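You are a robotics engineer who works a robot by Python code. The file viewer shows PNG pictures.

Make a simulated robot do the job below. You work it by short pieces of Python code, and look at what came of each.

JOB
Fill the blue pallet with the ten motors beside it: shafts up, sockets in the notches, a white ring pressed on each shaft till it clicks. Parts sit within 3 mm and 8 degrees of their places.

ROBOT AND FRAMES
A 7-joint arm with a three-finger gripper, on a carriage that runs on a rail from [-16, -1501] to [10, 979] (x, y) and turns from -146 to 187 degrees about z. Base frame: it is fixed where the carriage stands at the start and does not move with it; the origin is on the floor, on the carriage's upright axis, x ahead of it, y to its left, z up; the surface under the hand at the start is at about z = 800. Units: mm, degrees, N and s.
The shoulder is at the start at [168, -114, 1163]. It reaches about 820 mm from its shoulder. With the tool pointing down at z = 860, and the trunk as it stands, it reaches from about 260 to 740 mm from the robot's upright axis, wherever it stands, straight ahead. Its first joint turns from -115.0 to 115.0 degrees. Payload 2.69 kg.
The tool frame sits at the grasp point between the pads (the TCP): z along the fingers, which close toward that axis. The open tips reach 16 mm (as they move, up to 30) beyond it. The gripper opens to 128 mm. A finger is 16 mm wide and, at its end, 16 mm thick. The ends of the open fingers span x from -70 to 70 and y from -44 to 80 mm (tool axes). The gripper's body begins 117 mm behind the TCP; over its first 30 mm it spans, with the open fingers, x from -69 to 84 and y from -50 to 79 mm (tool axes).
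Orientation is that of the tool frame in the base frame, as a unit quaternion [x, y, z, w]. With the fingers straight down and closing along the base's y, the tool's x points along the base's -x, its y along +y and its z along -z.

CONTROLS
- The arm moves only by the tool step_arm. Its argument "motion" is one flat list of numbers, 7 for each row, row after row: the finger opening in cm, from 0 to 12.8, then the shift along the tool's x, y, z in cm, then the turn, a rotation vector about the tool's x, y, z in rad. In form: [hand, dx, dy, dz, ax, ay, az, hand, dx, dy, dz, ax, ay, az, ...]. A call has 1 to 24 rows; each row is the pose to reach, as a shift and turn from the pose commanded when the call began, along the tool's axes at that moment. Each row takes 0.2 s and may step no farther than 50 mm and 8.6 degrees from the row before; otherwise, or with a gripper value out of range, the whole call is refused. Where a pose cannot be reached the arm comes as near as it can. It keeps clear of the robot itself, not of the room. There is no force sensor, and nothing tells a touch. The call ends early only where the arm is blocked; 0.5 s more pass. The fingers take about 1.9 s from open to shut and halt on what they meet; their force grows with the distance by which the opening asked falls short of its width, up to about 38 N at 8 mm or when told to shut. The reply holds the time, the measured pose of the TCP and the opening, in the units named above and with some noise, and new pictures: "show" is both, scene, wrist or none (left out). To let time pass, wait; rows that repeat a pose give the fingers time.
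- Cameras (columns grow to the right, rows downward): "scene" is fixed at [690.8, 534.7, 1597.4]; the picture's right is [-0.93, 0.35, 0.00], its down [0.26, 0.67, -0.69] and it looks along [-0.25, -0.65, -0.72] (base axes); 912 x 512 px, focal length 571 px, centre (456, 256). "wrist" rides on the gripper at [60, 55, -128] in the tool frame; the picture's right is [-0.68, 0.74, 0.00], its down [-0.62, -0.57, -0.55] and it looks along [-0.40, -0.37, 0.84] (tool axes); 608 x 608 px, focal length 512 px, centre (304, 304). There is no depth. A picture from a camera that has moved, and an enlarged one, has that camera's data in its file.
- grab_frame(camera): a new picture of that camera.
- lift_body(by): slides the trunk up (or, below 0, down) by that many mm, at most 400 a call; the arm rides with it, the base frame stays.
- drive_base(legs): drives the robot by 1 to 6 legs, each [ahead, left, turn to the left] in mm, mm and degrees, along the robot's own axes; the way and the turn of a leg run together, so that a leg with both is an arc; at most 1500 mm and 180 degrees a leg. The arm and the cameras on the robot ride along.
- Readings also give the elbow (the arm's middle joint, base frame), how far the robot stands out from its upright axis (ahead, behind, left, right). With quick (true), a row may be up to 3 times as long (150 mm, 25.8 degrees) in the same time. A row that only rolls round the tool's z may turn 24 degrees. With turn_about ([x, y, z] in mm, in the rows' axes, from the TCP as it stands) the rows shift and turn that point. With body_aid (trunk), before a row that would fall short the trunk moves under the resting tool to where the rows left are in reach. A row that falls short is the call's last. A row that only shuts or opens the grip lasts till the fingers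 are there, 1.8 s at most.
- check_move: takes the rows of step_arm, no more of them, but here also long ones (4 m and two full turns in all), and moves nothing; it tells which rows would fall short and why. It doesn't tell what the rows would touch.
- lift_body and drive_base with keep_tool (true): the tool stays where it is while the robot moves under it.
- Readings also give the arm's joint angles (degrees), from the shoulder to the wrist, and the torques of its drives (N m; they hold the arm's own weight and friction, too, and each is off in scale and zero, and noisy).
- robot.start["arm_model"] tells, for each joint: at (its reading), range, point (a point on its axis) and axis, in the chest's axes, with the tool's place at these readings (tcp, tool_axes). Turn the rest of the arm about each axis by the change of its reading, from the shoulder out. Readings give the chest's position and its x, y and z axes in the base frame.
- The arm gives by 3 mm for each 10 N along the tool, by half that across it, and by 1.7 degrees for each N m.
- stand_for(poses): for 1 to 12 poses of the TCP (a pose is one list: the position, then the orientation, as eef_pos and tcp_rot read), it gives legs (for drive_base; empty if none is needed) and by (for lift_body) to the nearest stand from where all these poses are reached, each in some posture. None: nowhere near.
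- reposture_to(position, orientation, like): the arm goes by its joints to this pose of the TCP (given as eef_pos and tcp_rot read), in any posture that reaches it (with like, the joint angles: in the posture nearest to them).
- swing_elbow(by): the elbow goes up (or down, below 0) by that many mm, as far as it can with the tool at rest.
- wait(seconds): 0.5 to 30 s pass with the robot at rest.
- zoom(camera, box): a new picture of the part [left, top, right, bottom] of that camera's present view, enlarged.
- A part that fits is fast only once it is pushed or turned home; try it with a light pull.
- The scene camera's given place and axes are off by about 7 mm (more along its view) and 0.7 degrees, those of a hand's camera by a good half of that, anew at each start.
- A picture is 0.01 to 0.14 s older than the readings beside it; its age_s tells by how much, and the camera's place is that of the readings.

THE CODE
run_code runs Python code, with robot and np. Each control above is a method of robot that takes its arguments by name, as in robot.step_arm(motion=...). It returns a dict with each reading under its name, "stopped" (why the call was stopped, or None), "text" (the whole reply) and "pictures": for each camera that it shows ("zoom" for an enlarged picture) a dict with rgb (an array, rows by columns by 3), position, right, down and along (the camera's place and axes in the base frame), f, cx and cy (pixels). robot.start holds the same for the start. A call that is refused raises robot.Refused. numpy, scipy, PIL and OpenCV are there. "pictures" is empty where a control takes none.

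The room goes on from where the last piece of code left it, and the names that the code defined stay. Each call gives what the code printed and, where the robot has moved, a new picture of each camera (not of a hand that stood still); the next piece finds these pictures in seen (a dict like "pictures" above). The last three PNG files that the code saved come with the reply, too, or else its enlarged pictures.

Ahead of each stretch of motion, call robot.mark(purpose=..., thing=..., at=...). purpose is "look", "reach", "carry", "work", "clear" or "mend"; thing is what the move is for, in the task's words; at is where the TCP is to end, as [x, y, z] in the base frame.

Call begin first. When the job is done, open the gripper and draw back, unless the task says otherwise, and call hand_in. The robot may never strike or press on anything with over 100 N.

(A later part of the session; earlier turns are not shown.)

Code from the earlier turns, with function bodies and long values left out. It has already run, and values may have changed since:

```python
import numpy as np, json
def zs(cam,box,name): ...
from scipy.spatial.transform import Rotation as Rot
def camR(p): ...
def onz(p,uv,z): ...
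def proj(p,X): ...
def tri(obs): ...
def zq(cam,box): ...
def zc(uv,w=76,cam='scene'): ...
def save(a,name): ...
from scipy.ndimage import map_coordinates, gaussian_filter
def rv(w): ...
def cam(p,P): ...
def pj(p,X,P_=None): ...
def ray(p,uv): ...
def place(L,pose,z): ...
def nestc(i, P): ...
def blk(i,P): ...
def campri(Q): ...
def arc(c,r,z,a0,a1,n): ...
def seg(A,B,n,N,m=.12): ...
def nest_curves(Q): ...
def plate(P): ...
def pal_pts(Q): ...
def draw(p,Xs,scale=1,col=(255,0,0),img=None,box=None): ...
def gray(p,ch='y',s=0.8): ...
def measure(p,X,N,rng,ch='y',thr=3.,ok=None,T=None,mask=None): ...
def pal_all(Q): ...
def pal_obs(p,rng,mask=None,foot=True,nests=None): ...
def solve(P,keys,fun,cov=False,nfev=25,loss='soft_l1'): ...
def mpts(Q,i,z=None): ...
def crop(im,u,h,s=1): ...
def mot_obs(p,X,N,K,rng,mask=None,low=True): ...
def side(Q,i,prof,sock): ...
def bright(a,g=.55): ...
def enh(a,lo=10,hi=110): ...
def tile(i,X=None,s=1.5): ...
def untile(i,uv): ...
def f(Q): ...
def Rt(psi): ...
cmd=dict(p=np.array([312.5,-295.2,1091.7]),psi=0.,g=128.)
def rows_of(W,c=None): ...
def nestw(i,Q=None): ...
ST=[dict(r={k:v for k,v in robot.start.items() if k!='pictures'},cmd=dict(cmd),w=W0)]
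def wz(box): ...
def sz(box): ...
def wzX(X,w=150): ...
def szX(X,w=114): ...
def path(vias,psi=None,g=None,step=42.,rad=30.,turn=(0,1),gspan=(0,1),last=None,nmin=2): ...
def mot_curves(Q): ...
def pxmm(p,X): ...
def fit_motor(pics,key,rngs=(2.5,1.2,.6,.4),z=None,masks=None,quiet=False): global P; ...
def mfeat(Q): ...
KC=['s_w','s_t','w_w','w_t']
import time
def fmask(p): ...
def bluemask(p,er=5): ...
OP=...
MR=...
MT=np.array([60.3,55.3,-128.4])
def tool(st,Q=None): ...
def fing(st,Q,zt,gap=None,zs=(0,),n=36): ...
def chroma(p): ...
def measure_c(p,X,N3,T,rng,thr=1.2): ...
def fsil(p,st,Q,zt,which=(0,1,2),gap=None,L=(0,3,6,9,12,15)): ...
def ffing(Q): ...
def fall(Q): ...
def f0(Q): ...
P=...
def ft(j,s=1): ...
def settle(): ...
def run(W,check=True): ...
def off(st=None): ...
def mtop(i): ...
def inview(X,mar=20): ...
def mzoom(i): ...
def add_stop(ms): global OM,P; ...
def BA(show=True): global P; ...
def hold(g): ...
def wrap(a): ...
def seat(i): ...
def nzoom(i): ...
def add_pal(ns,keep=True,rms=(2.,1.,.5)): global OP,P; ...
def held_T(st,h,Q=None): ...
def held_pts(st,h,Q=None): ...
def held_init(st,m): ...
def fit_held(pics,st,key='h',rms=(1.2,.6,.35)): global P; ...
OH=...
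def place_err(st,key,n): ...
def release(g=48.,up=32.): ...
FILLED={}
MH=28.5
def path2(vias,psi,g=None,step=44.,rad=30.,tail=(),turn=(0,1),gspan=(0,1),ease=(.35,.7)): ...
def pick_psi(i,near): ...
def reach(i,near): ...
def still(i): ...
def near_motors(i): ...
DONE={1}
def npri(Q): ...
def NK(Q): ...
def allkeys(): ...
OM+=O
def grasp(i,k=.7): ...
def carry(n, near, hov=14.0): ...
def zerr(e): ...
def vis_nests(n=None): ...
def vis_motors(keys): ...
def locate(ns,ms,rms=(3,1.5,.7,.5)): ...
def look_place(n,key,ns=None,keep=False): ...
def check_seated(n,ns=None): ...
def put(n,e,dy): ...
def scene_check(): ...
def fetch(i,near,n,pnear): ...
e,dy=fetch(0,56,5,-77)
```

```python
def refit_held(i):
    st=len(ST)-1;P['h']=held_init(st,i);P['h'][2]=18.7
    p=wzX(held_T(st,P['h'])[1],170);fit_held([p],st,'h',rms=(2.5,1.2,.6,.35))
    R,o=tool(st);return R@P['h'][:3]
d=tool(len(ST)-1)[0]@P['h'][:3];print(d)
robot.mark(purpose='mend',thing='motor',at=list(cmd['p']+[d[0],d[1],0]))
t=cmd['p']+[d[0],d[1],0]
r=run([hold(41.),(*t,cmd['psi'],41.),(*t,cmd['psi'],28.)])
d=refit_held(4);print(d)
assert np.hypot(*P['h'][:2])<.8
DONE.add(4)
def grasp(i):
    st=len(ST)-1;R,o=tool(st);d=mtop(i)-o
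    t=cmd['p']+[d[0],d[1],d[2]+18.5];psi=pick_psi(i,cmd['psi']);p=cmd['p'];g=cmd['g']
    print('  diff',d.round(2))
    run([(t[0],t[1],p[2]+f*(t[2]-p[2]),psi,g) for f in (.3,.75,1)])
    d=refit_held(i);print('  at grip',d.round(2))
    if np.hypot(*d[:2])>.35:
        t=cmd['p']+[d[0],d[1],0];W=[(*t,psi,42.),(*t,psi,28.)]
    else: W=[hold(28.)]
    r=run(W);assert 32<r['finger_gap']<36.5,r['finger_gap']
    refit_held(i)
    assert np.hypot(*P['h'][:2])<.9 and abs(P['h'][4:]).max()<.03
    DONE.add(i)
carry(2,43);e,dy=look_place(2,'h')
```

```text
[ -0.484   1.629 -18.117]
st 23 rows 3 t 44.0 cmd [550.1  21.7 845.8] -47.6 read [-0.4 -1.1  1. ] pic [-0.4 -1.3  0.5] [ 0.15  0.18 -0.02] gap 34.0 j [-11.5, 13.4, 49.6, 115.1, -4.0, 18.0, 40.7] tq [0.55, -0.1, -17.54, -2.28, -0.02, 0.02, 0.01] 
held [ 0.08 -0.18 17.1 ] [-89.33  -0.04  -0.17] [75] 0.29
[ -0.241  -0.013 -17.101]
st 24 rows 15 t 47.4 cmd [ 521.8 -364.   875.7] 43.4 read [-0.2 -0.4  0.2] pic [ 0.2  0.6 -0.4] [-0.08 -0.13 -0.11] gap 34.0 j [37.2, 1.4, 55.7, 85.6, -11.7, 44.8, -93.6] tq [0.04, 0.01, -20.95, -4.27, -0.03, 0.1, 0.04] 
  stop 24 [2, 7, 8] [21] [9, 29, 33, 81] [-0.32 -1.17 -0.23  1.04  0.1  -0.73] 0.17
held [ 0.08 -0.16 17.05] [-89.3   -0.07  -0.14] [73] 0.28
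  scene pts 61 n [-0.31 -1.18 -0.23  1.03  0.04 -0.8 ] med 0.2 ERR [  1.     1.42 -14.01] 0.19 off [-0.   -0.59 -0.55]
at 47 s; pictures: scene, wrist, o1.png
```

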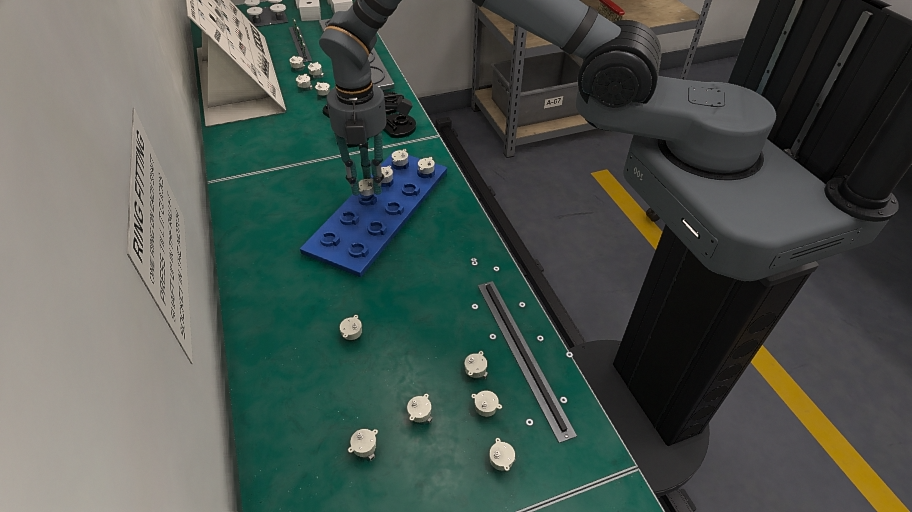

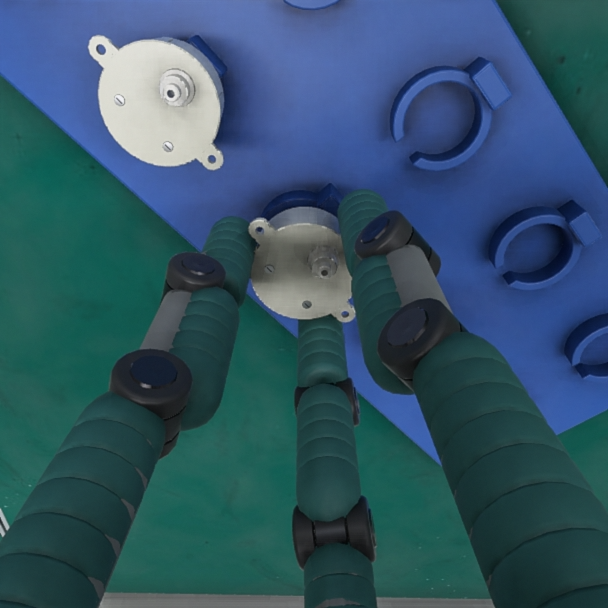

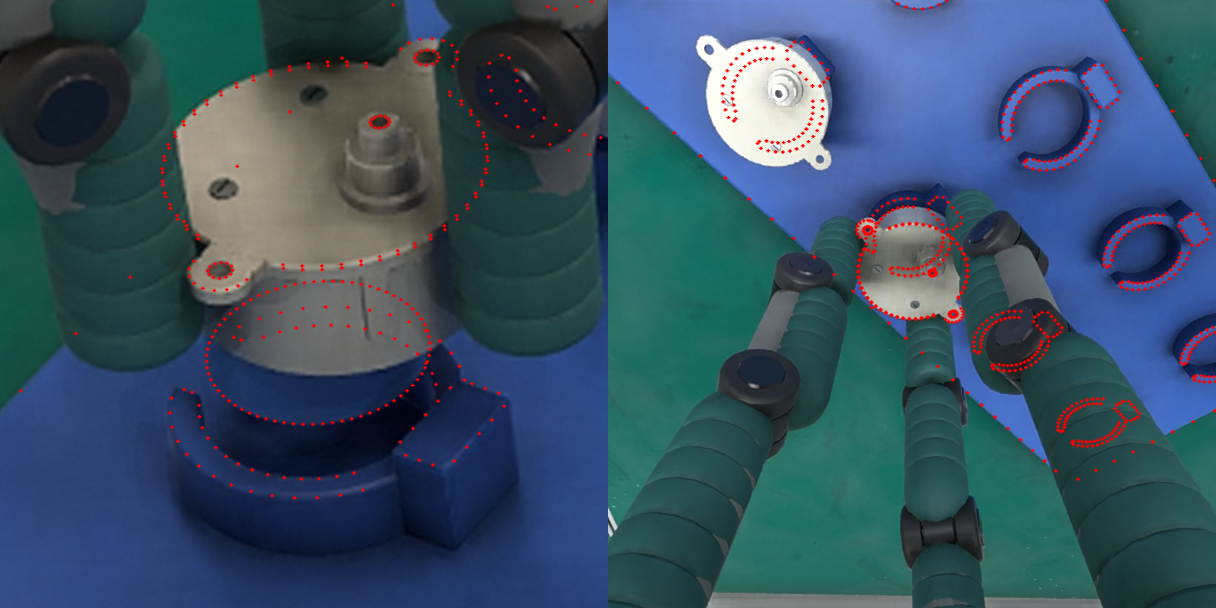

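```python
OFFM=np.array([.4,-1.2,0]);OFF=np.array([.5,0,0])
def reach(i,near):
    t=mtop(i)+[0,0,30+8.5+10]-OFFM;p=cmd['p']
    robot.mark(purpose='reach',thing='motor',at=list(mtop(i)+[0,0,18.5]))
    W=path2([[t[0],t[1],905],t],pick_psi(i,near),rad=20)
    return run(W)
put(2,e,dy)
e,dy=fetch(8,80,6,-77)
```

```text
st 25 rows 2 t 48.1 cmd [ 522.5 -363.   873.2] 43.5 read [-0.2 -0.5 -0.8] pic [ 0.7 -0.5 -0.7] [-0.17 -0.11 -0.19] gap 34.0 j [37.1, 1.4, 56.1, 85.6, -11.6, 44.4, -93.3] tq [-0.11, -0.19, -20.98, -3.77, 0.05, -0.03, 0.05] 
  stop 25 [2, 7, 8] [21] [7, 29, 33, 82] [-0.92  0.3   0.11  1.32 -0.6  -2.06] 0.2
held [ 0.1  -0.15 17.01] [-89.32  -0.09  -0.11] [73] 0.28
  scene pts 61 n [-0.89  0.27  0.11  1.18 -0.68 -2.24] med 0.19 ERR [  0.33  -0.03 -11.56] 0.21 off [-0.01 -0.11 -0.51]
st 26 rows 4 t 49.3 cmd [ 522.7 -363.   861.7] 43.6 read [-1.6 -0.7 -0. ] pic [ 0.7  0.7 -0.3] [ 0.02 -0.21 -0.41] gap 34.0 j [37.1, 1.5, 57.7, 85.1, -11.1, 43.0, -93.1] tq [1.48, 0.05, -20.52, -3.84, -0.12, 0.04, -0.02] 
  stop 26 [2, 7, 8] [21] [3, 30, 33, 83] [-1.24 -1.07  0.33 -0.19  0.06  0.77] 0.21
held [ 0.1  -0.14 16.99] [-89.32  -0.1   -0.11] [73] 0.25
  scene pts 62 n [-1.23 -1.1   0.32 -0.25 -0.06  0.67] med 0.23 ERR [ 0.55  0.2  -0.55] 0.19 off [-0.52 -0.38 -0.01]
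st 27 rows 3 t 50.8 cmd [ 522.7 -363.   893.7] 43.6 read [-1.7 -1.6  0.8] pic [ 0.  -2.7 -0.5] [-0.06 -0.22  0.08] gap 48.5 j [37.4, 1.2, 53.2, 85.7, -12.4, 47.6, -94.9] tq [0.7, -0.28, -20.66, -4.26, -0.13, 0.13, -0.03] 
  stop 27 [3, 7, 8, 9] [21] [11, 29, 33, 25, 79] [-1.01  0.86  0.7   0.77 -0.89 -0.01] 0.22
SEATED nest 2 can off [-0.48 -0.35] yaw 0.11 top above floor 28.46 [82, 86] 0.27 off [-0.87 -1.68  0.25]
scene check {2: 84, 5: 82, 6: 83, 7: 86, 8: 86, 9: 82}
st 28 rows 16 t 54.5 cmd [663.  144.4 877.4] 79.8 read [-0.6 -0.7  0.5] pic [ 2.8 -0.   0.5] [0.14 0.15 0.09] gap 48.5 j [-2.6, -14.3, 61.9, 69.8, -14.8, 56.6, -78.2] tq [1.22, -0.36, -22.89, -4.3, 0.06, -0.02, 0.06] 
  stop 28 [] [8] [46] [ 1.01 -0.84 -5.98 -0.4   0.4  -0.46] 0.42
Traceback (most recent call last):
  File "code37", line 8, in <module>
    e,dy=fetch(8,80,6,-77)
         ~~~~~^^^^^^^^^^^^
  File "code34", line 94, in fetch
    c=still(i);assert c[0]>65,c
                      ^^^^^^^
AssertionError: [52, 63]
at 54 s; pictures: scene, wrist, o1.png, o2.png
```

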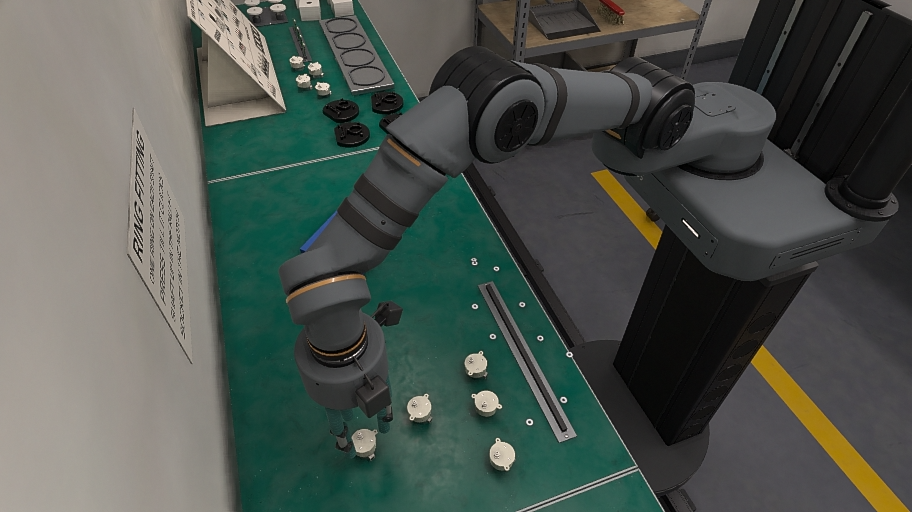

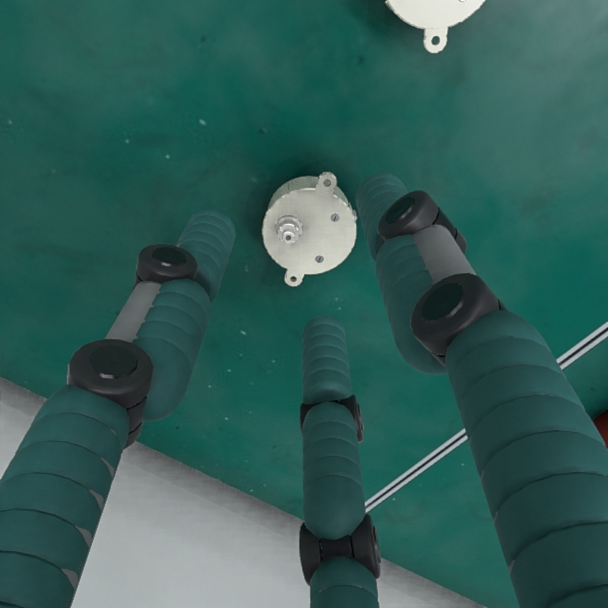

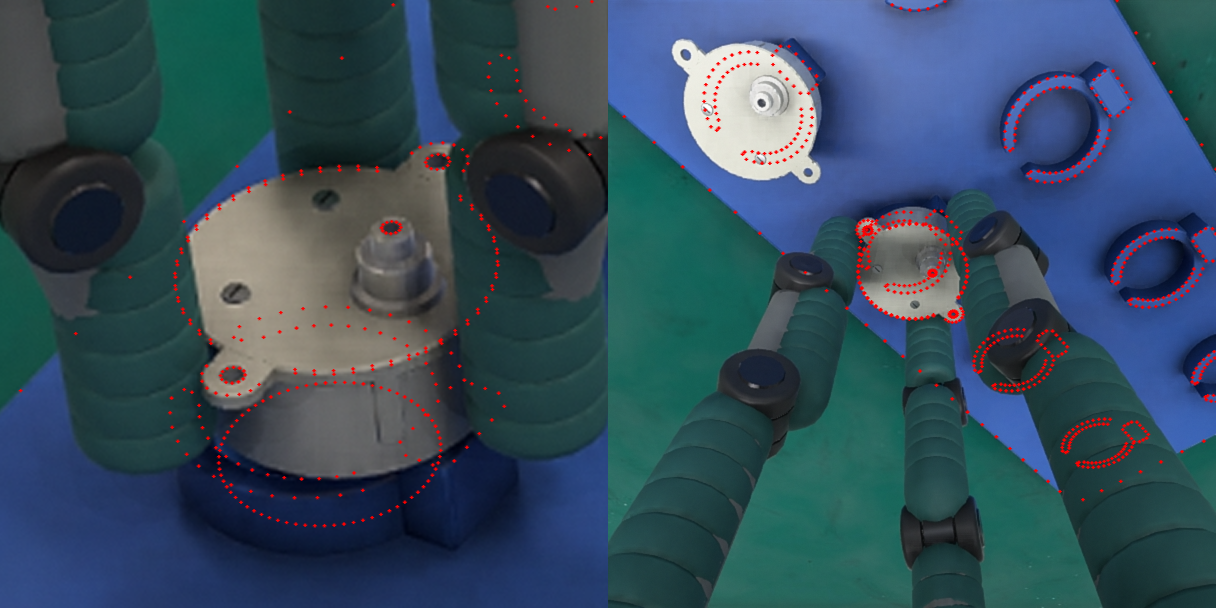

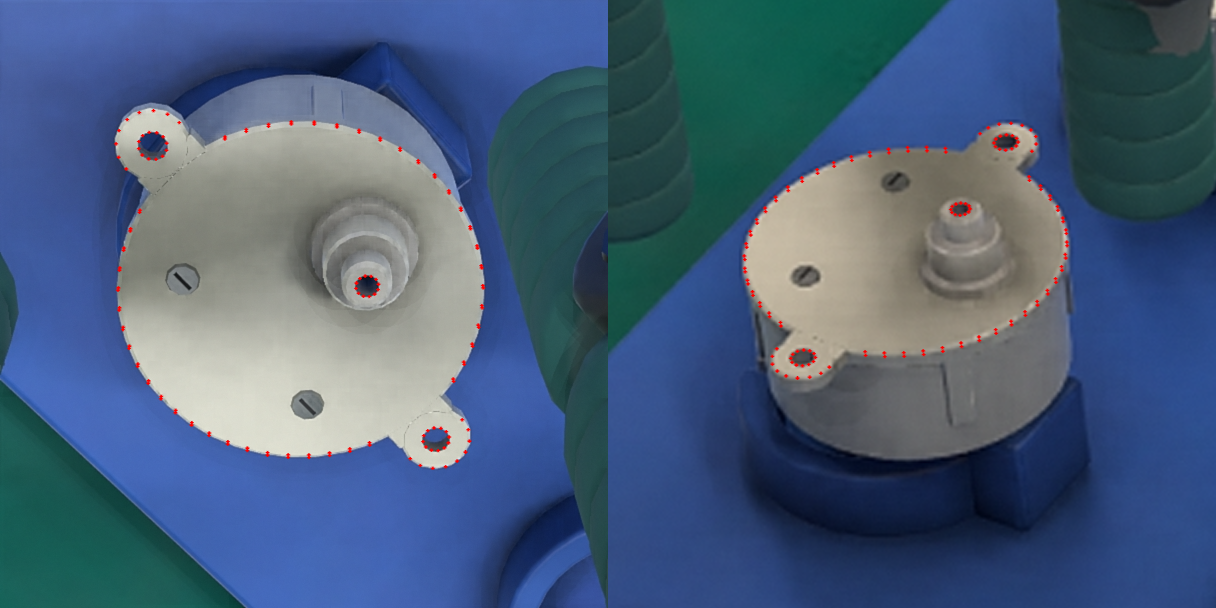

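```python
def coarse(ns,ms,R_=5.):
    st=len(ST)-1;w=ST[-1]['w'];P['n%d'%st]=np.zeros(6);o=cam(w,P)[1];XX=[];NN=[];WW=[]
    for i in ms:
        X,N,K=mpts(P,i,mtop(i)[2]);V=o-X;V/=np.linalg.norm(V,axis=1)[:,None];f=(V*N).sum(1)
        k=(np.isin(K,(0,1))&(f<0))|((K==5)&(f>.1));XX.append(X[k]);NN.append(N[k])
    if ns:
        X,N,K=pal_pts(P);V=o-X;V/=np.linalg.norm(V,axis=1)[:,None];f=(V*N).sum(1);n1=(len(X)-84)//10
        k=np.isin(np.r_[np.repeat(np.arange(10),n1),[-1]*84],ns)&(f>.15);XX.append(X[k]);NN.append(N[k])
    X=np.vstack(XX);N=np.vstack(NN);g=gray(w,'y',.8);best=(-1e9,0,0)
    for dx in np.arange(-R_,R_+.1,.5):
        for dy in np.arange(-R_,R_+.1,.5):
            a=pj(w,X-[dx,dy,0]-.6*N);b=pj(w,X-[dx,dy,0]+.6*N)
            d=map_coordinates(g,a.T[::-1],order=1,mode='nearest')-map_coordinates(g,b.T[::-1],order=1,mode='nearest')
            s=np.clip(d,-25,25).sum()
            if s>best[0]: best=(s,dx,dy)
    return np.array([best[1],best[2],0,0,0,0.])
def locate(ns,ms,rms=(1.5,.8,.5)):
    st=len(ST)-1;P['n%d'%st]=c0=coarse(ns,ms)
    pn=[(nzoom(i),i) for i in ns];pm=[(mzoom(i),i) for i in ms]
    for rm in rms:
        O=[];M=[]
        for p,i in pn:
            s=pxmm(p,nestw(i));p['sg']=max(.7,s*.2)
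            O.append((p,)+pal_obs(p,max(2,rm*s),bluemask(p,int(rm*s)+2),foot=False,nests=[i]))
        for p,i in pm:
            s=pxmm(p,mtop(i));p['sg']=max(.7,s*.2);X,N,K=mpts(P,i,mtop(i)[2]);a=mot_obs(p,X,N,K,max(2,rm*s),low=False)
            if rm>1: k=K[a[0]]!=3;a=tuple(x[k] for x in a)
            M.append((p,X[a[0]],a[1],a[2]))
        XP=pal_all(P)[0];E=[(p,XP[i],u,n) for p,i,u,n in O]+M
        def f(Q,E=E): return np.concatenate([Q['n%d'%st]/[1.5,1.5,1,1.2,1.2,1.2]]+[((pj(p,X,Q)-u)*n).sum(1)/p['sg'] for p,X,u,n in E])
        Q,r=solve(P,['n%d'%st],f);P.update(Q)
    print('  stop',st,ns,ms,[len(e[1]) for e in E],'coarse',c0[:2],P['n%d'%st].round(2),np.median(abs(r.fun)).round(2))
    return f
locate([],[8]);print(still(8),off(),mtop(8)-tool(len(ST)-1)[1])
w=robot.grab_frame(camera='wrist')['pictures']['wrist'];print(w['position'],ST[-1]['w']['position'],ST[-1]['r']['pictures'].keys())
p=mzoom(8);save(draw(p,mpts(P,8)[0]),'o1')
```

```text
stop 28 [] [8] [83] coarse [-2. -3.] [-1.97 -3.02 -0.07  0.02  0.15 -0.23] 0.18
[83, 63] [ 0.81  -3.057  0.413] [ -0.41    1.857 -48.913]
[ 601.    94.4 1006.3] [ 601.    94.4 1006.3] dict_keys([])
at 54 s; pictures: o1.png
```

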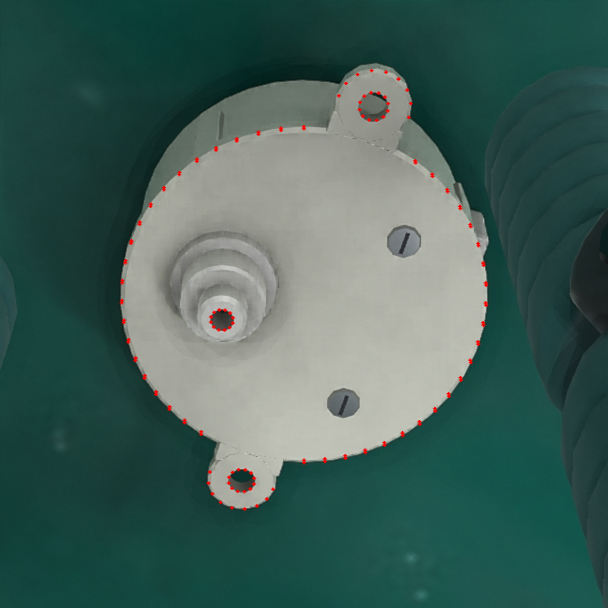

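```python
HIST={4:([5,1,0],[]),5:([5,1],[]),7:([5,1],[]),8:([5,1],[20]),11:([6,7],[20]),13:([6,7],[20]),15:([6,7,8],[20,21]),16:([],[0]),18:([6],[20,21]),20:([6],[21,25]),21:([],[4,5]),24:([7,8],[21]),26:([7,8],[21]),27:([7,8,9],[21,22]),28:([],[8,6])}
OP=[o for o in OP if o[0].get('st') in (None,0,1,4)]
for st,(ns,ms) in HIST.items():
    w=ST[st]['w'];w['sg']=.45
    if ns and st!=4: OP.append((w,)+pal_obs(w,2,bluemask(w,2),foot=False,nests=ns))
    for k in ms: OM.append((w,k)+mot_obs(w,*mpts(P,k,mtop(k)[2]),2,low=False))
for k in FILLED.values():
    p=szX(mtop(k),100);a=mot_obs(p,*mpts(P,k,mtop(k)[2]),2,low=False);print(k,len(a[0]))
    if len(a[0])>60: OM.append((p,k)+a)
HELD={5:'h1',7:'h1'}
for st,k,h in ((11,'h3',[.1,-.1,17.5,np.radians(-90.07),0,0]),(18,'h0',[0,.06,19.24,np.radians(152.7),0,0]),(24,'h4',[.08,-.16,17.05,np.radians(-89.3),0,0])):
    P[k]=np.array(h);HELD[st]=k
for st,k in HELD.items():
    w=ST[st]['w'];OH.append((k,st,w)+mot_obs(w,*held_pts(st,P[k]),2,low=False))
P['c0']=np.array([.5,0,0.])
def used(): return sorted(s for s in {o[0].get('st') for o in OP+OM}|{o[1] for o in OH} if s is not None)
def npri(Q):
    r=[]
    for s in US:
        n=Q['n%d'%s];o=T0[s]+n[:3]
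        r+=[n/[.8,.8,.8,1.5,1.5,1.5],(o-np.array(ST[s]['r']['eef_pos']))/.8,(o-ST[s]['cmd']['p']-Q['c0'])/1.3]
    for k in HK: r.append(Q[k][[0,1,4,5]]/[.15,.15,.005,.005])
    for k in DK: r.append([(Q['tz']+Q[k]-Q['pz']-Q['dzm'])/.1])
    return np.concatenate(r)
P['dzm']=.5
def BA2(nfev=4):
    global P,US,T0,HK,DK
    US=used();E={k:v for k,v in P.items() if k not in NK(P)};T0={s:tool(s,E)[1] for s in US};HK=sorted({o[0] for o in OH});DK=['dz%d'%k for k in FILLED.values() if k in {o[1] for o in OM}]
    keys=allkeys()+['ft1','fr','fd','rho','c0','dzm']+DK
    P,r,sd=solve(P,keys,fall,cov=True,nfev=nfev)
    for k in KC+['tz','pz','pal','pu','pv','R','sh','ey','sx','rin','c0','dzm','fd','fr','ft1','rho']+HK: print(k,np.round(P[k],4),np.round(sd[k],4))
    for s in US: print(s,round(ST[s]['cmd']['psi']),P['n%d'%s].round(2),'off',off(s).round(2),'vs read',(tool(s)[1]-ST[s]['r']['eef_pos']).round(2))
    print(np.median(abs(r.fun)))
t0=time.time();BA2();print(time.time()-t0)
```

```text
20 1
21 0
25 0
22 0
s_w [ 0.004 -0.008  0.006] [0. 0. 0.]
s_t [ 8.996  2.249 16.469] [0.534 0.295 0.727]
w_w [-0.004  0.001  0.002] [0.001 0.001 0.   ]
w_t [-0.32  -1.041  3.261] [0.095 0.18  0.204]
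tz 800.5673 0.2909
pz 815.7186 0.2905
pal [ 503.93  -342.817   -0.824] [0.191 0.187 0.001]
pu 65.8305 0.0386
pv 63.8502 0.045
R 17.4205 0.013
sh 8.5479 0.0225
ey 20.4341 0.0149
sx 7.9637 0.0128
rin 13.0383 0.0206
c0 [ 0.054 -0.122  0.196] [0.392 0.389 0.377]
dzm 0.8341 0.1459
fd 7.8088 0.0283
fr 7.9335 0.0123
ft1 30.0969 0.0651
rho 2.9083 0.323
h0 [-0.04  -0.024 19.336  2.665  0.007  0.003] [0.089 0.087 0.308 0.002 0.004 0.004]
h1 [-0.159  0.079 18.875  2.621  0.     0.005] [0.052 0.051 0.244 0.001 0.002 0.002]
h3 [ 0.082 -0.125 17.52  -1.573 -0.     0.001] [0.102 0.093 0.313 0.003 0.004 0.003]
h4 [ 0.093 -0.167 17.04  -1.56   0.002 -0.003] [0.108 0.099 0.323 0.003 0.004 0.003]
0 0 [ 0.22 -0.14 -1.08  0.79  0.26  0.67] off [ 0.66  0.07 -0.72] vs read [ 0.26  0.27 -0.62]
1 14 [-0.71  0.1   0.22 -0.2   0.05 -0.12] off [ 0.59  1.21 -0.45] vs read [-0.84 -1.13 -1.45]
2 18 [-1.16  0.34 -0.21 -0.52 -0.24  0.9 ] off [ 0.7   1.08 -0.33] vs read [-0.43 -0.18 -0.24]
4 -77 [-0.06  1.68  0.53 -0.97 -0.51 -1.26] off [-3.02 -0.68  0.12] vs read [ 0.33  0.17 -0.95]
5 -77 [ 0.66  0.39 -0.55  0.31  0.66  2.03] off [-1.28 -0.44  1.21] vs read [ 0.28 -0.05 -0.57]
7 -77 [-0.07  1.13  0.37 -0.47  2.13  0.89] off [-0.44  0.05  0.58] vs read [ 0.23  0.36 -0.36]
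8 -77 [ 0.26  1.29  0.38 -0.97 -0.08  0.37] off [ 0.97  0.41 -0.51] vs read [-0.57 -0.48 -1.04]
9 -103 [ 0.25 -0.51 -0.34  0.44 -0.05  0.44] off [-0.   -0.88  0.06] vs read [ 0.46 -0.47 -1.76]
11 43 [-0.59 -0.25  0.02 -2.41  0.57 -0.25] off [ 0.18 -0.07 -0.76] vs read [-0.06 -0.95  0.35]
13 43 [-1.22  0.58  1.98 -1.71  0.98  0.79] off [ 0.24 -0.64  0.49] vs read [-0.71 -0.45  0.07]
15 43 [-1.71  0.03 -0.93 -1.5  -0.27  0.48] off [-0.43  0.93  0.7 ] vs read [-0.38 -0.01  0.74]
16 56 [-0.89 -0.37 -0.4   0.08  0.39  0.28] off [ 1.16 -0.85  0.09] vs read [ 0.68 -0.07 -0.14]
18 -75 [ 1.12  2.52  1.14 -1.04 -0.43 -0.56] off [0.47 1.   0.15] vs read [ 0.3   0.3  -0.33]
20 -75 [ 0.36  1.03  0.23 -0.85 -1.06 -0.4 ] off [0.62 0.16 0.73] vs read [0.5  0.13 0.91]
21 -48 [ 0.59  0.7  -0.61  0.33 -0.68 -1.56] off [-0.43  0.05  1.4 ] vs read [ 0.67 -0.82  0.27]
24 43 [-0.45 -1.03 -0.3   0.32  1.29 -0.63] off [-0.23 -0.62 -0.68] vs read [-0.01 -0.18 -0.9 ]
26 44 [-1.53 -0.72  0.21  0.05  2.44  1.69] off [-0.78 -0.38 -0.09] vs read [ 0.87  0.33 -0.08]
27 44 [-1.01  1.19  0.94 -0.89  0.72  0.23] off [-1.09 -1.59  0.37] vs read [ 0.66  0.02 -0.42]
28 80 [-2.3  -1.83  0.21 -1.5   0.99 -0.38] off [ 0.4  -2.09  0.57] vs read [ 0.95 -1.42  0.04]
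0.3122953873351535
24.572309494018555
at 54 s; pictures: 351_zoom.png, 352_zoom.png, 353_zoom.png
```

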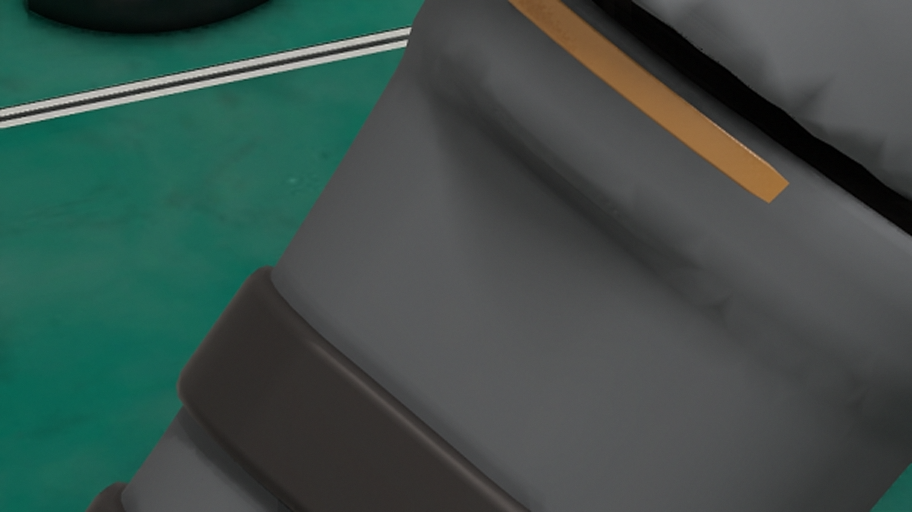

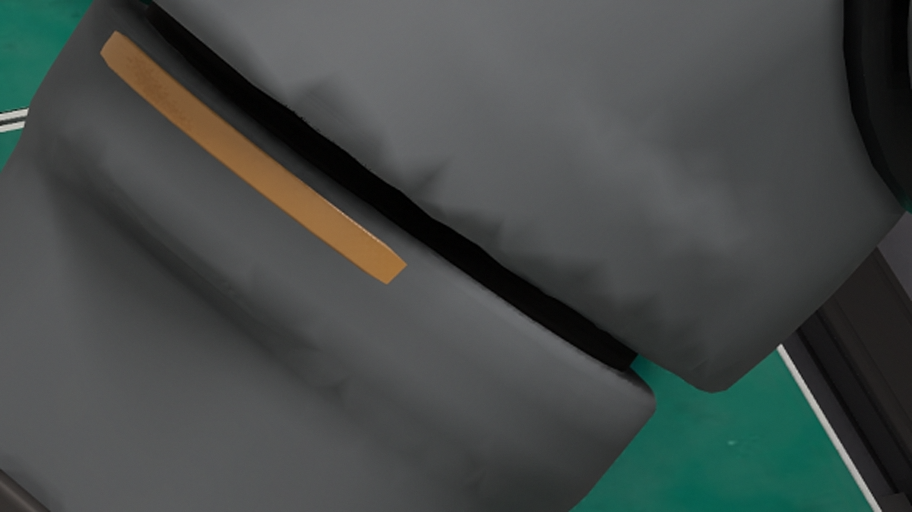

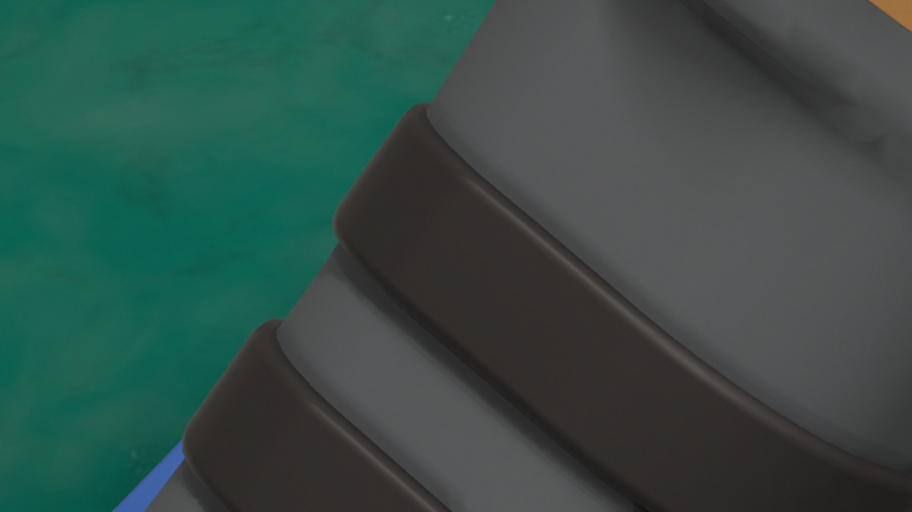

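```python
T=[];RR=[]
for s in ST:
    R=Rot.from_quat(s['r']['tcp_rot']).as_matrix();w=s['w']
    T.append(R.T@(w['position']-np.array(s['r']['eef_pos'])));RR.append(camR(w)@R)
T=np.array(T);print(T.mean(0),T.std(0))
Mm=Rot.from_matrix(np.array(RR)).mean().as_matrix();print(Rot.from_matrix(Mm@MR.T).as_rotvec(degrees=True),(Rot.from_matrix(np.array(RR))*Rot.from_matrix(Mm).inv()).as_rotvec(degrees=True).std(0))
D=np.array([s['w']['position']-np.array(s['r']['eef_pos'])-Rot.from_quat(s['r']['tcp_rot']).as_matrix()@T.mean(0) for s in ST]);print(D.mean(0),D.std(0))
print(np.c_[[s['cmd']['psi'] for s in ST],T].round(1))
```

```text
[  59.445   54.862 -127.841] [0.774 0.803 0.959]
[ 0.071  0.067 -0.041] [0.079 0.093 0.08 ]
[ 0.213  0.068 -0.   ] [0.821 0.72  0.959]
[[   0.    60.6   56.1 -128.6]
 [  14.5   60.8   54.3 -126.6]
 [  17.6   59.8   54.9 -128.2]
 [  17.6   59.6   54.9 -128.2]
 [ -77.1   59.1   55.2 -126.8]
 [ -77.1   59.9   55.1 -128.3]
 [ -77.1   59.7   56.1 -127.7]
 [ -77.1   59.5   55.8 -127.5]
 [ -77.1   58.9   54.1 -126.9]
 [-102.6   60.4   55.5 -127. ]
 [-102.6   60.4   54.8 -126.7]
 [  42.6   59.9   54.8 -128.8]
 [  42.9   58.6   54.9 -128.3]
 [  42.6   60.3   54.5 -126.5]
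 [  42.9   59.6   54.9 -129.6]
 [  42.9   59.3   54.8 -129.9]
 [  56.4   58.6   54.4 -128.8]
 [  56.4   59.4   54.8 -126.1]
 [ -74.6   58.4   54.3 -126.8]
 [ -74.5   59.4   55.  -127. ]
 [ -74.5   59.7   55.2 -128.9]
 [ -47.6   59.4   54.4 -129.1]
 [ -47.6   57.5   55.3 -127.6]
 [ -47.6   60.2   55.3 -127.8]
 [  43.4   59.3   56.2 -127.6]
 [  43.5   59.2   55.  -128.5]
 [  43.6   57.6   55.  -127.9]
 [  43.6   59.9   53.3 -127.1]
 [  79.8   59.    52.2 -128.4]]
at 54 s; pictures: none, as the robot has not moved
```

```python
MTn=T.mean(0);true_t=MT+P['w_t']@MR;true_R=rv(P['w_w'])@MR
wt_new=(true_t-MTn)@Mm.T;ww_new=Rot.from_matrix(true_R@Mm.T).as_rotvec()
for k in NK(P):
    R0=camR(ST[int(k[1:])]['w']);P[k]=P[k].copy();P[k][:3]-=(wt_new-P['w_t'])@R0;P[k][3:]-=(ww_new-P['w_w'])*1e3
P['w_t']=wt_new;P['w_w']=ww_new;MT=MTn;MR=Mm
BA2()
MH=28+P['dzm']
```

```text
s_w [ 0.004 -0.008  0.006] [0. 0. 0.]
s_t [ 8.995  2.25  16.475] [0.538 0.297 0.72 ]
w_w [-0.006 -0.001  0.002] [0.001 0.001 0.   ]
w_t [-0.572 -1.511  2.253] [0.103 0.182 0.203]
tz 800.5674 0.2962
pz 815.7034 0.295
pal [ 503.933 -342.855   -0.824] [0.183 0.183 0.001]
pu 65.8265 0.0382
pv 63.8175 0.0447
R 17.4236 0.0129
sh 8.5477 0.0225
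ey 20.4385 0.0148
sx 7.9656 0.0128
rin 13.0251 0.02
c0 [ 0.056 -0.022  0.155] [0.389 0.388 0.377]
dzm 0.9634 0.1384
fd 7.8159 0.0281
fr 7.9343 0.0123
ft1 30.1011 0.0652
rho 2.9081 0.3242
h0 [-0.041 -0.02  19.34   2.665  0.007  0.003] [0.089 0.087 0.309 0.002 0.004 0.004]
h1 [-0.16   0.083 18.878  2.621 -0.     0.005] [0.052 0.051 0.245 0.001 0.002 0.002]
h3 [ 0.083 -0.121 17.525 -1.573 -0.     0.001] [0.102 0.093 0.314 0.003 0.004 0.003]
h4 [ 0.093 -0.166 17.042 -1.56   0.002 -0.003] [0.108 0.099 0.323 0.003 0.004 0.003]
0 0 [ 1.07 -0.6  -1.66  2.01  1.46 -0.04] off [ 0.65  0.05 -0.74] vs read [ 0.25  0.25 -0.64]
1 14 [ 0.23 -0.12 -0.34  1.02  1.23 -0.89] off [ 0.59  1.21 -0.46] vs read [-0.85 -1.14 -1.46]
2 18 [-0.21  0.18 -0.77  0.71  0.94  0.2 ] off [ 0.7   1.07 -0.33] vs read [-0.43 -0.19 -0.24]
4 -77 [-0.31  0.74 -0.04  0.28  0.61 -1.93] off [-3.02 -0.69  0.11] vs read [ 0.33  0.15 -0.97]
5 -77 [ 0.42 -0.54 -1.12  1.53  1.78  1.4 ] off [-1.29 -0.44  1.21] vs read [ 0.27 -0.06 -0.58]
7 -77 [-0.32  0.2  -0.22  0.75  3.31  0.54] off [-0.45  0.05  0.55] vs read [ 0.21  0.36 -0.39]
8 -77 [ 0.02  0.35 -0.19  0.26  1.06 -0.28] off [ 0.97  0.41 -0.52] vs read [-0.57 -0.48 -1.06]
9 -103 [-0.37 -1.25 -0.9   1.68  1.12 -0.25] off [-0.01 -0.88  0.06] vs read [ 0.45 -0.47 -1.76]
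11 43 [ 0.33  0.02 -0.43 -1.18  1.52 -0.98] off [ 0.17 -0.02 -0.65] vs read [-0.08 -0.9   0.46]
13 43 [-0.28  0.82  1.4  -0.46  2.13  0.15] off [ 0.25 -0.64  0.46] vs read [-0.7  -0.45  0.04]
15 43 [-0.78  0.28 -1.52 -0.25  0.89 -0.11] off [-0.42  0.92  0.67] vs read [-0.37 -0.01  0.7 ]
16 56 [-0.05  0.09 -0.95  1.3   1.53 -0.12] off [ 1.16 -0.85  0.1 ] vs read [ 0.69 -0.08 -0.13]
18 -75 [ 0.92  1.58  0.57  0.16  0.75 -1.09] off [0.46 1.01 0.14] vs read [ 0.3   0.31 -0.34]
20 -75 [ 0.17  0.09 -0.35  0.32  0.12 -0.99] off [0.62 0.18 0.7 ] vs read [0.51 0.15 0.89]
21 -48 [ 0.84 -0.23 -1.17  1.56  0.46 -2.23] off [-0.43  0.04  1.39] vs read [ 0.67 -0.83  0.27]
24 43 [ 0.44 -0.7  -0.45  1.53  1.72 -1.82] off [-0.27 -0.45 -0.27] vs read [-0.05 -0.01 -0.49]
26 44 [-0.63 -0.39  0.04  1.3   2.83  0.39] off [-0.81 -0.2   0.29] vs read [0.84 0.51 0.3 ]
27 44 [-0.1   1.49  0.59  0.43  1.55 -0.96] off [-1.08 -1.51  0.58] vs read [ 0.66  0.1  -0.21]
28 80 [-1.71 -1.06 -0.35 -0.27  2.16 -1.05] off [ 0.41 -2.09  0.58] vs read [ 0.96 -1.42  0.05]
0.30324954181007546
at 54 s; pictures: none, as the robot has not moved
```

```python
_np=npri
def npri(Q): return np.r_[_np(Q),(Q['dzm']-.5)/.01]
import io,contextlib
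with contextlib.redirect_stdout(io.StringIO()): BA2(3)
MH=28.5;OFFM=np.array([.3,-.7,0]);OFF=np.array([0.,0,0])
locate([],[8]);print(still(8))
grasp(8);carry(6,-77);e,dy=look_place(6,'h')
```

```text
stop 28 [] [8] [83] coarse [-1.5 -1.5] [-1.49 -1.31 -0.55 -0.01  0.21 -0.34] 0.25
[83, 63]
  diff [ -0.4    1.91 -49.2 ]
st 29 rows 3 t 55.5 cmd [662.6 146.3 846.7] 79.8 read [-0.1 -1.  -0.8] pic [ 0.1 -1.9 -0.6] [0.17 0.26 0.1 ] gap 48.5 j [-2.7, -14.2, 66.4, 68.6, -13.6, 52.6, -77.0] tq [1.0, -0.45, -23.61, -4.26, 0.06, -0.03, 0.05] 
held [-1.07  0.08 17.  ] [149.89   0.1    0.41] [84] 0.37
  at grip [  0.04   1.12 -16.99]
st 30 rows 2 t 56.5 cmd [662.6 147.4 846.7] 79.8 read [ 1.  -0.7  0.5] pic [ 1.  -0.4 -0.9] [ 0.09 -0.34  0.12] gap 34.7 j [-2.9, -14.4, 66.1, 69.2, -13.7, 51.7, -76.2] tq [1.24, -0.23, -22.66, -4.26, -0.13, 0.06, 0.03] 
held [-0.05  0.02 17.73] [149.74   0.36   0.31] [72] 0.43
st 31 rows 20 t 60.8 cmd [ 431.2 -361.1  875.9] -77.5 read [ 0.3 -0.2  0.3] pic [0.8 0.7 1.4] [ 0.04  0.12 -0.04] gap 34.7 j [28.3, 22.6, 47.6, 106.2, -7.9, 30.4, 19.0] tq [1.13, 0.09, -19.03, -3.01, 0.07, -0.08, -0.02] 
  stop 31 [6, 7] [20, 21, 25, 22] [11, 9, 57, 52, 73, 54] coarse [-0.5 -0.5] [-0.28 -0.4  -0.68  1.61 -0.28 -1.32] 0.25
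held [ 0.03  0.13 17.58] [149.83   0.33   0.42] [75] 0.4
  scene pts 65 n [-0.15 -0.34 -0.83  2.45  0.05 -1.57] med 0.25 ERR [ -0.3   -0.26 -15.26] 0.22 off [0.54 0.13 0.72]
at 61 s; pictures: scene, wrist, o1.png
```

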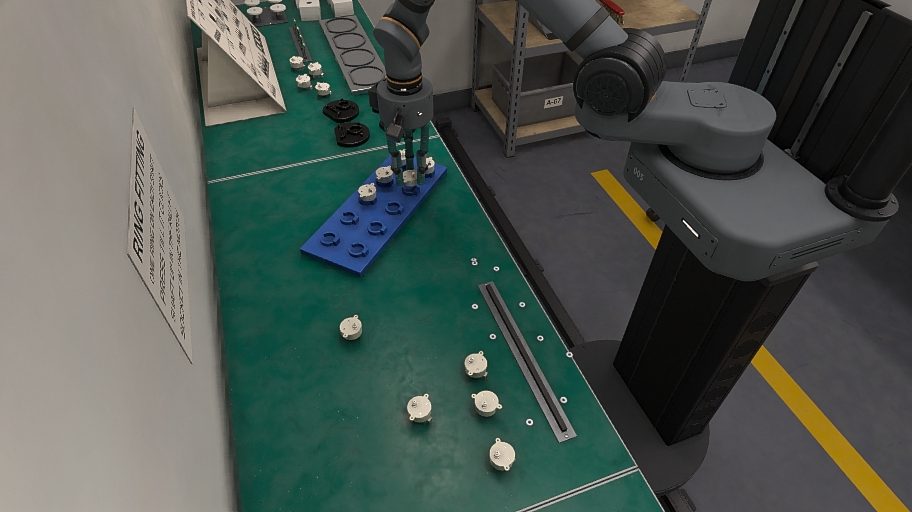

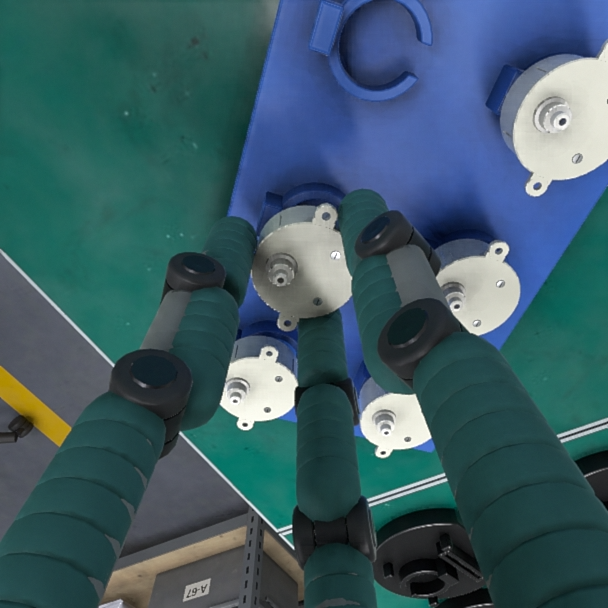

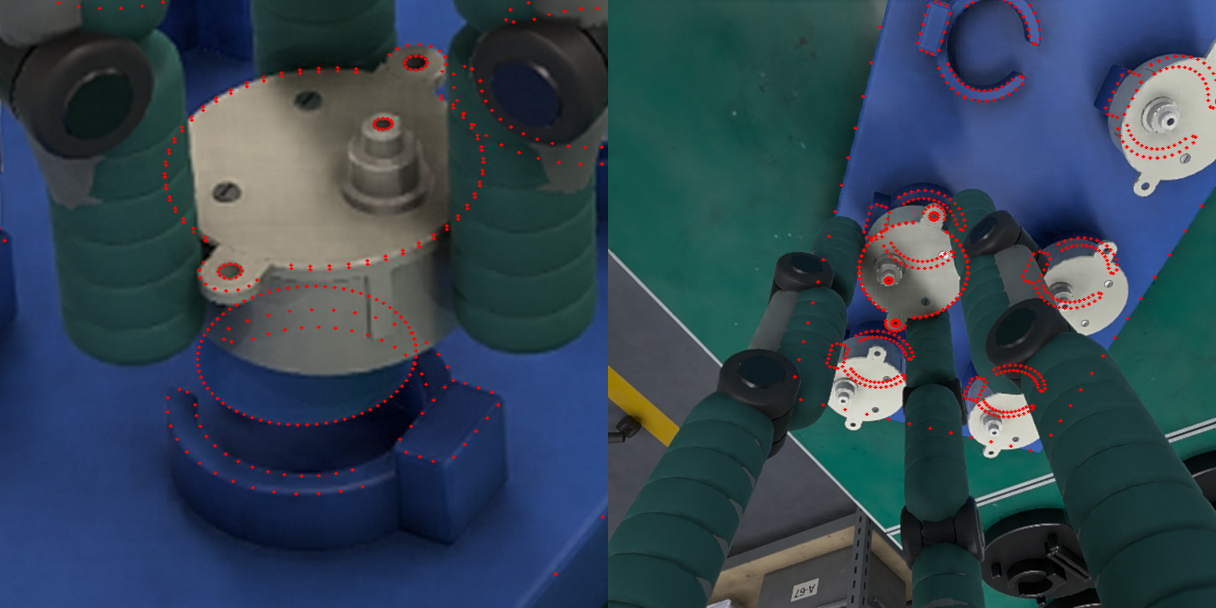

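```python
put(6,e,dy)
e,dy=fetch(7,-46,3,43)
```

```text
st 32 rows 4 t 61.8 cmd [ 431.  -361.3  860.8] -77.4 read [-0.1 -0.2  2.4] pic [1.1 0.4 2.2] [ 0.02  0.04 -0.02] gap 34.7 j [28.2, 22.7, 50.2, 105.6, -7.3, 28.2, 19.5] tq [-0.25, 0.2, -17.6, -2.36, 0.01, -0.06, -0.01] 
  stop 32 [7] [20, 25] [10, 63, 77] coarse [0.5 0. ] [ 0.02 -0.32 -0.72  1.08 -0.09 -0.63] 0.27
held [ 0.03  0.13 17.56] [149.84   0.3    0.46] [75] 0.46
  scene pts 67 n [ 0.24 -0.23 -0.95  2.46  0.53 -0.74] med 0.27 ERR [-0.69  0.13 -0.8 ] 0.08 off [ 1.1  -0.09  1.44]
st 33 rows 3 t 63.5 cmd [ 431.  -361.3  892.8] -77.4 read [ 0.9 -2.4  1.9] pic [ 0.8 -1.9 -0.1] [-0.05 -0.1  -0.03] gap 48.4 j [28.5, 22.4, 44.8, 106.4, -8.5, 33.2, 18.0] tq [1.05, -0.4, -18.28, -3.5, -0.11, 0.1, 0.03] 
  stop 33 [7] [20, 25, 22] [7, 66, 84, 85] coarse [ 0.5 -0.5] [ 0.52  0.91  1.44  2.32 -0.37 -1.73] 0.25
SEATED nest 6 can off [ 0.82 -0.33] yaw -0.22 top above floor 28.69 [82, 84] 0.31 off [ 1.27 -1.24  1.41]
scene check {2: 84, 5: 83, 6: 83, 7: 86, 9: 82}
st 34 rows 16 t 67.2 cmd [477.3 148.8 877.1] -45.7 read [ 0.3  0.2 -0.9] pic [-0.1  0.1 -1.4] [-0.14 -0.02 -0.05] gap 48.4 j [-27.8, 12.4, 40.2, 129.7, -3.8, 11.8, 59.0] tq [0.89, -0.12, -15.69, -1.34, 0.05, -0.08, -0.02] 
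  stop 34 [] [7, 5, 6] [83, 59, 64] coarse [-0.5 -2. ] [-0.02 -1.2   0.16  2.58  0.93 -0.57] 0.21
  diff [  0.53   0.73 -47.46]
st 35 rows 3 t 68.3 cmd [477.8 149.6 848.1] -45.7 read [-0.2 -1.  -1. ] pic [-1.  -0.7  0.6] [-0.19 -0.03 -0.11] gap 48.4 j [-28.1, 13.0, 46.2, 128.2, -3.0, 6.6, 60.6] tq [-0.25, 0.08, -16.52, -0.9, -0.05, -0.07, 0.05] 
held [ 1.12 -0.17 18.83] [-90.15  -0.42   0.3 ] [84] 0.32
  at grip [ -0.89   0.62 -18.83]
st 36 rows 2 t 69.7 cmd [476.9 150.2 848.1] -45.7 read [-0.3 -0.4 -0. ] pic [-1.6 -0.1 -0.4] [-0.15  0.08 -0.04] gap 34.5 j [-28.3, 13.0, 46.1, 128.3, -2.9, 6.5, 60.8] tq [1.02, -0.21, -16.18, -1.04, 0.05, 0.0, -0.01] 
held [-0.02 -0.14 19.12] [-90.1   -0.46   0.27] [73] 0.32
st 37 rows 17 t 73.6 cmd [ 571.1 -318.6  877.3] 42.7 read [-0.4 -0.1  0.5] pic [-0.9 -0.6 -0.2] [-0.16  0.12 -0.26] gap 34.5 j [31.8, 0.1, 57.7, 80.0, -13.2, 49.1, -87.0] tq [-0.39, -0.3, -21.61, -4.4, -0.11, 0.12, 0.0] 
  stop 37 [3, 8, 9] [22] [10, 29, 33, 82] coarse [1. 0.] [-0.02  0.14  0.13  1.07  0.58 -0.42] 0.29
held [-0.02 -0.1  19.14] [-89.92  -0.47   0.35] [72] 0.35
  scene pts 57 n [-0.12  0.12  0.06  1.64  0.39 -0.33] med 0.29 ERR [  0.93   0.66 -14.27] 0.44 off [-0.82 -0.54 -0.03]
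at 74 s; pictures: scene, wrist, o2.png, o1.png
```

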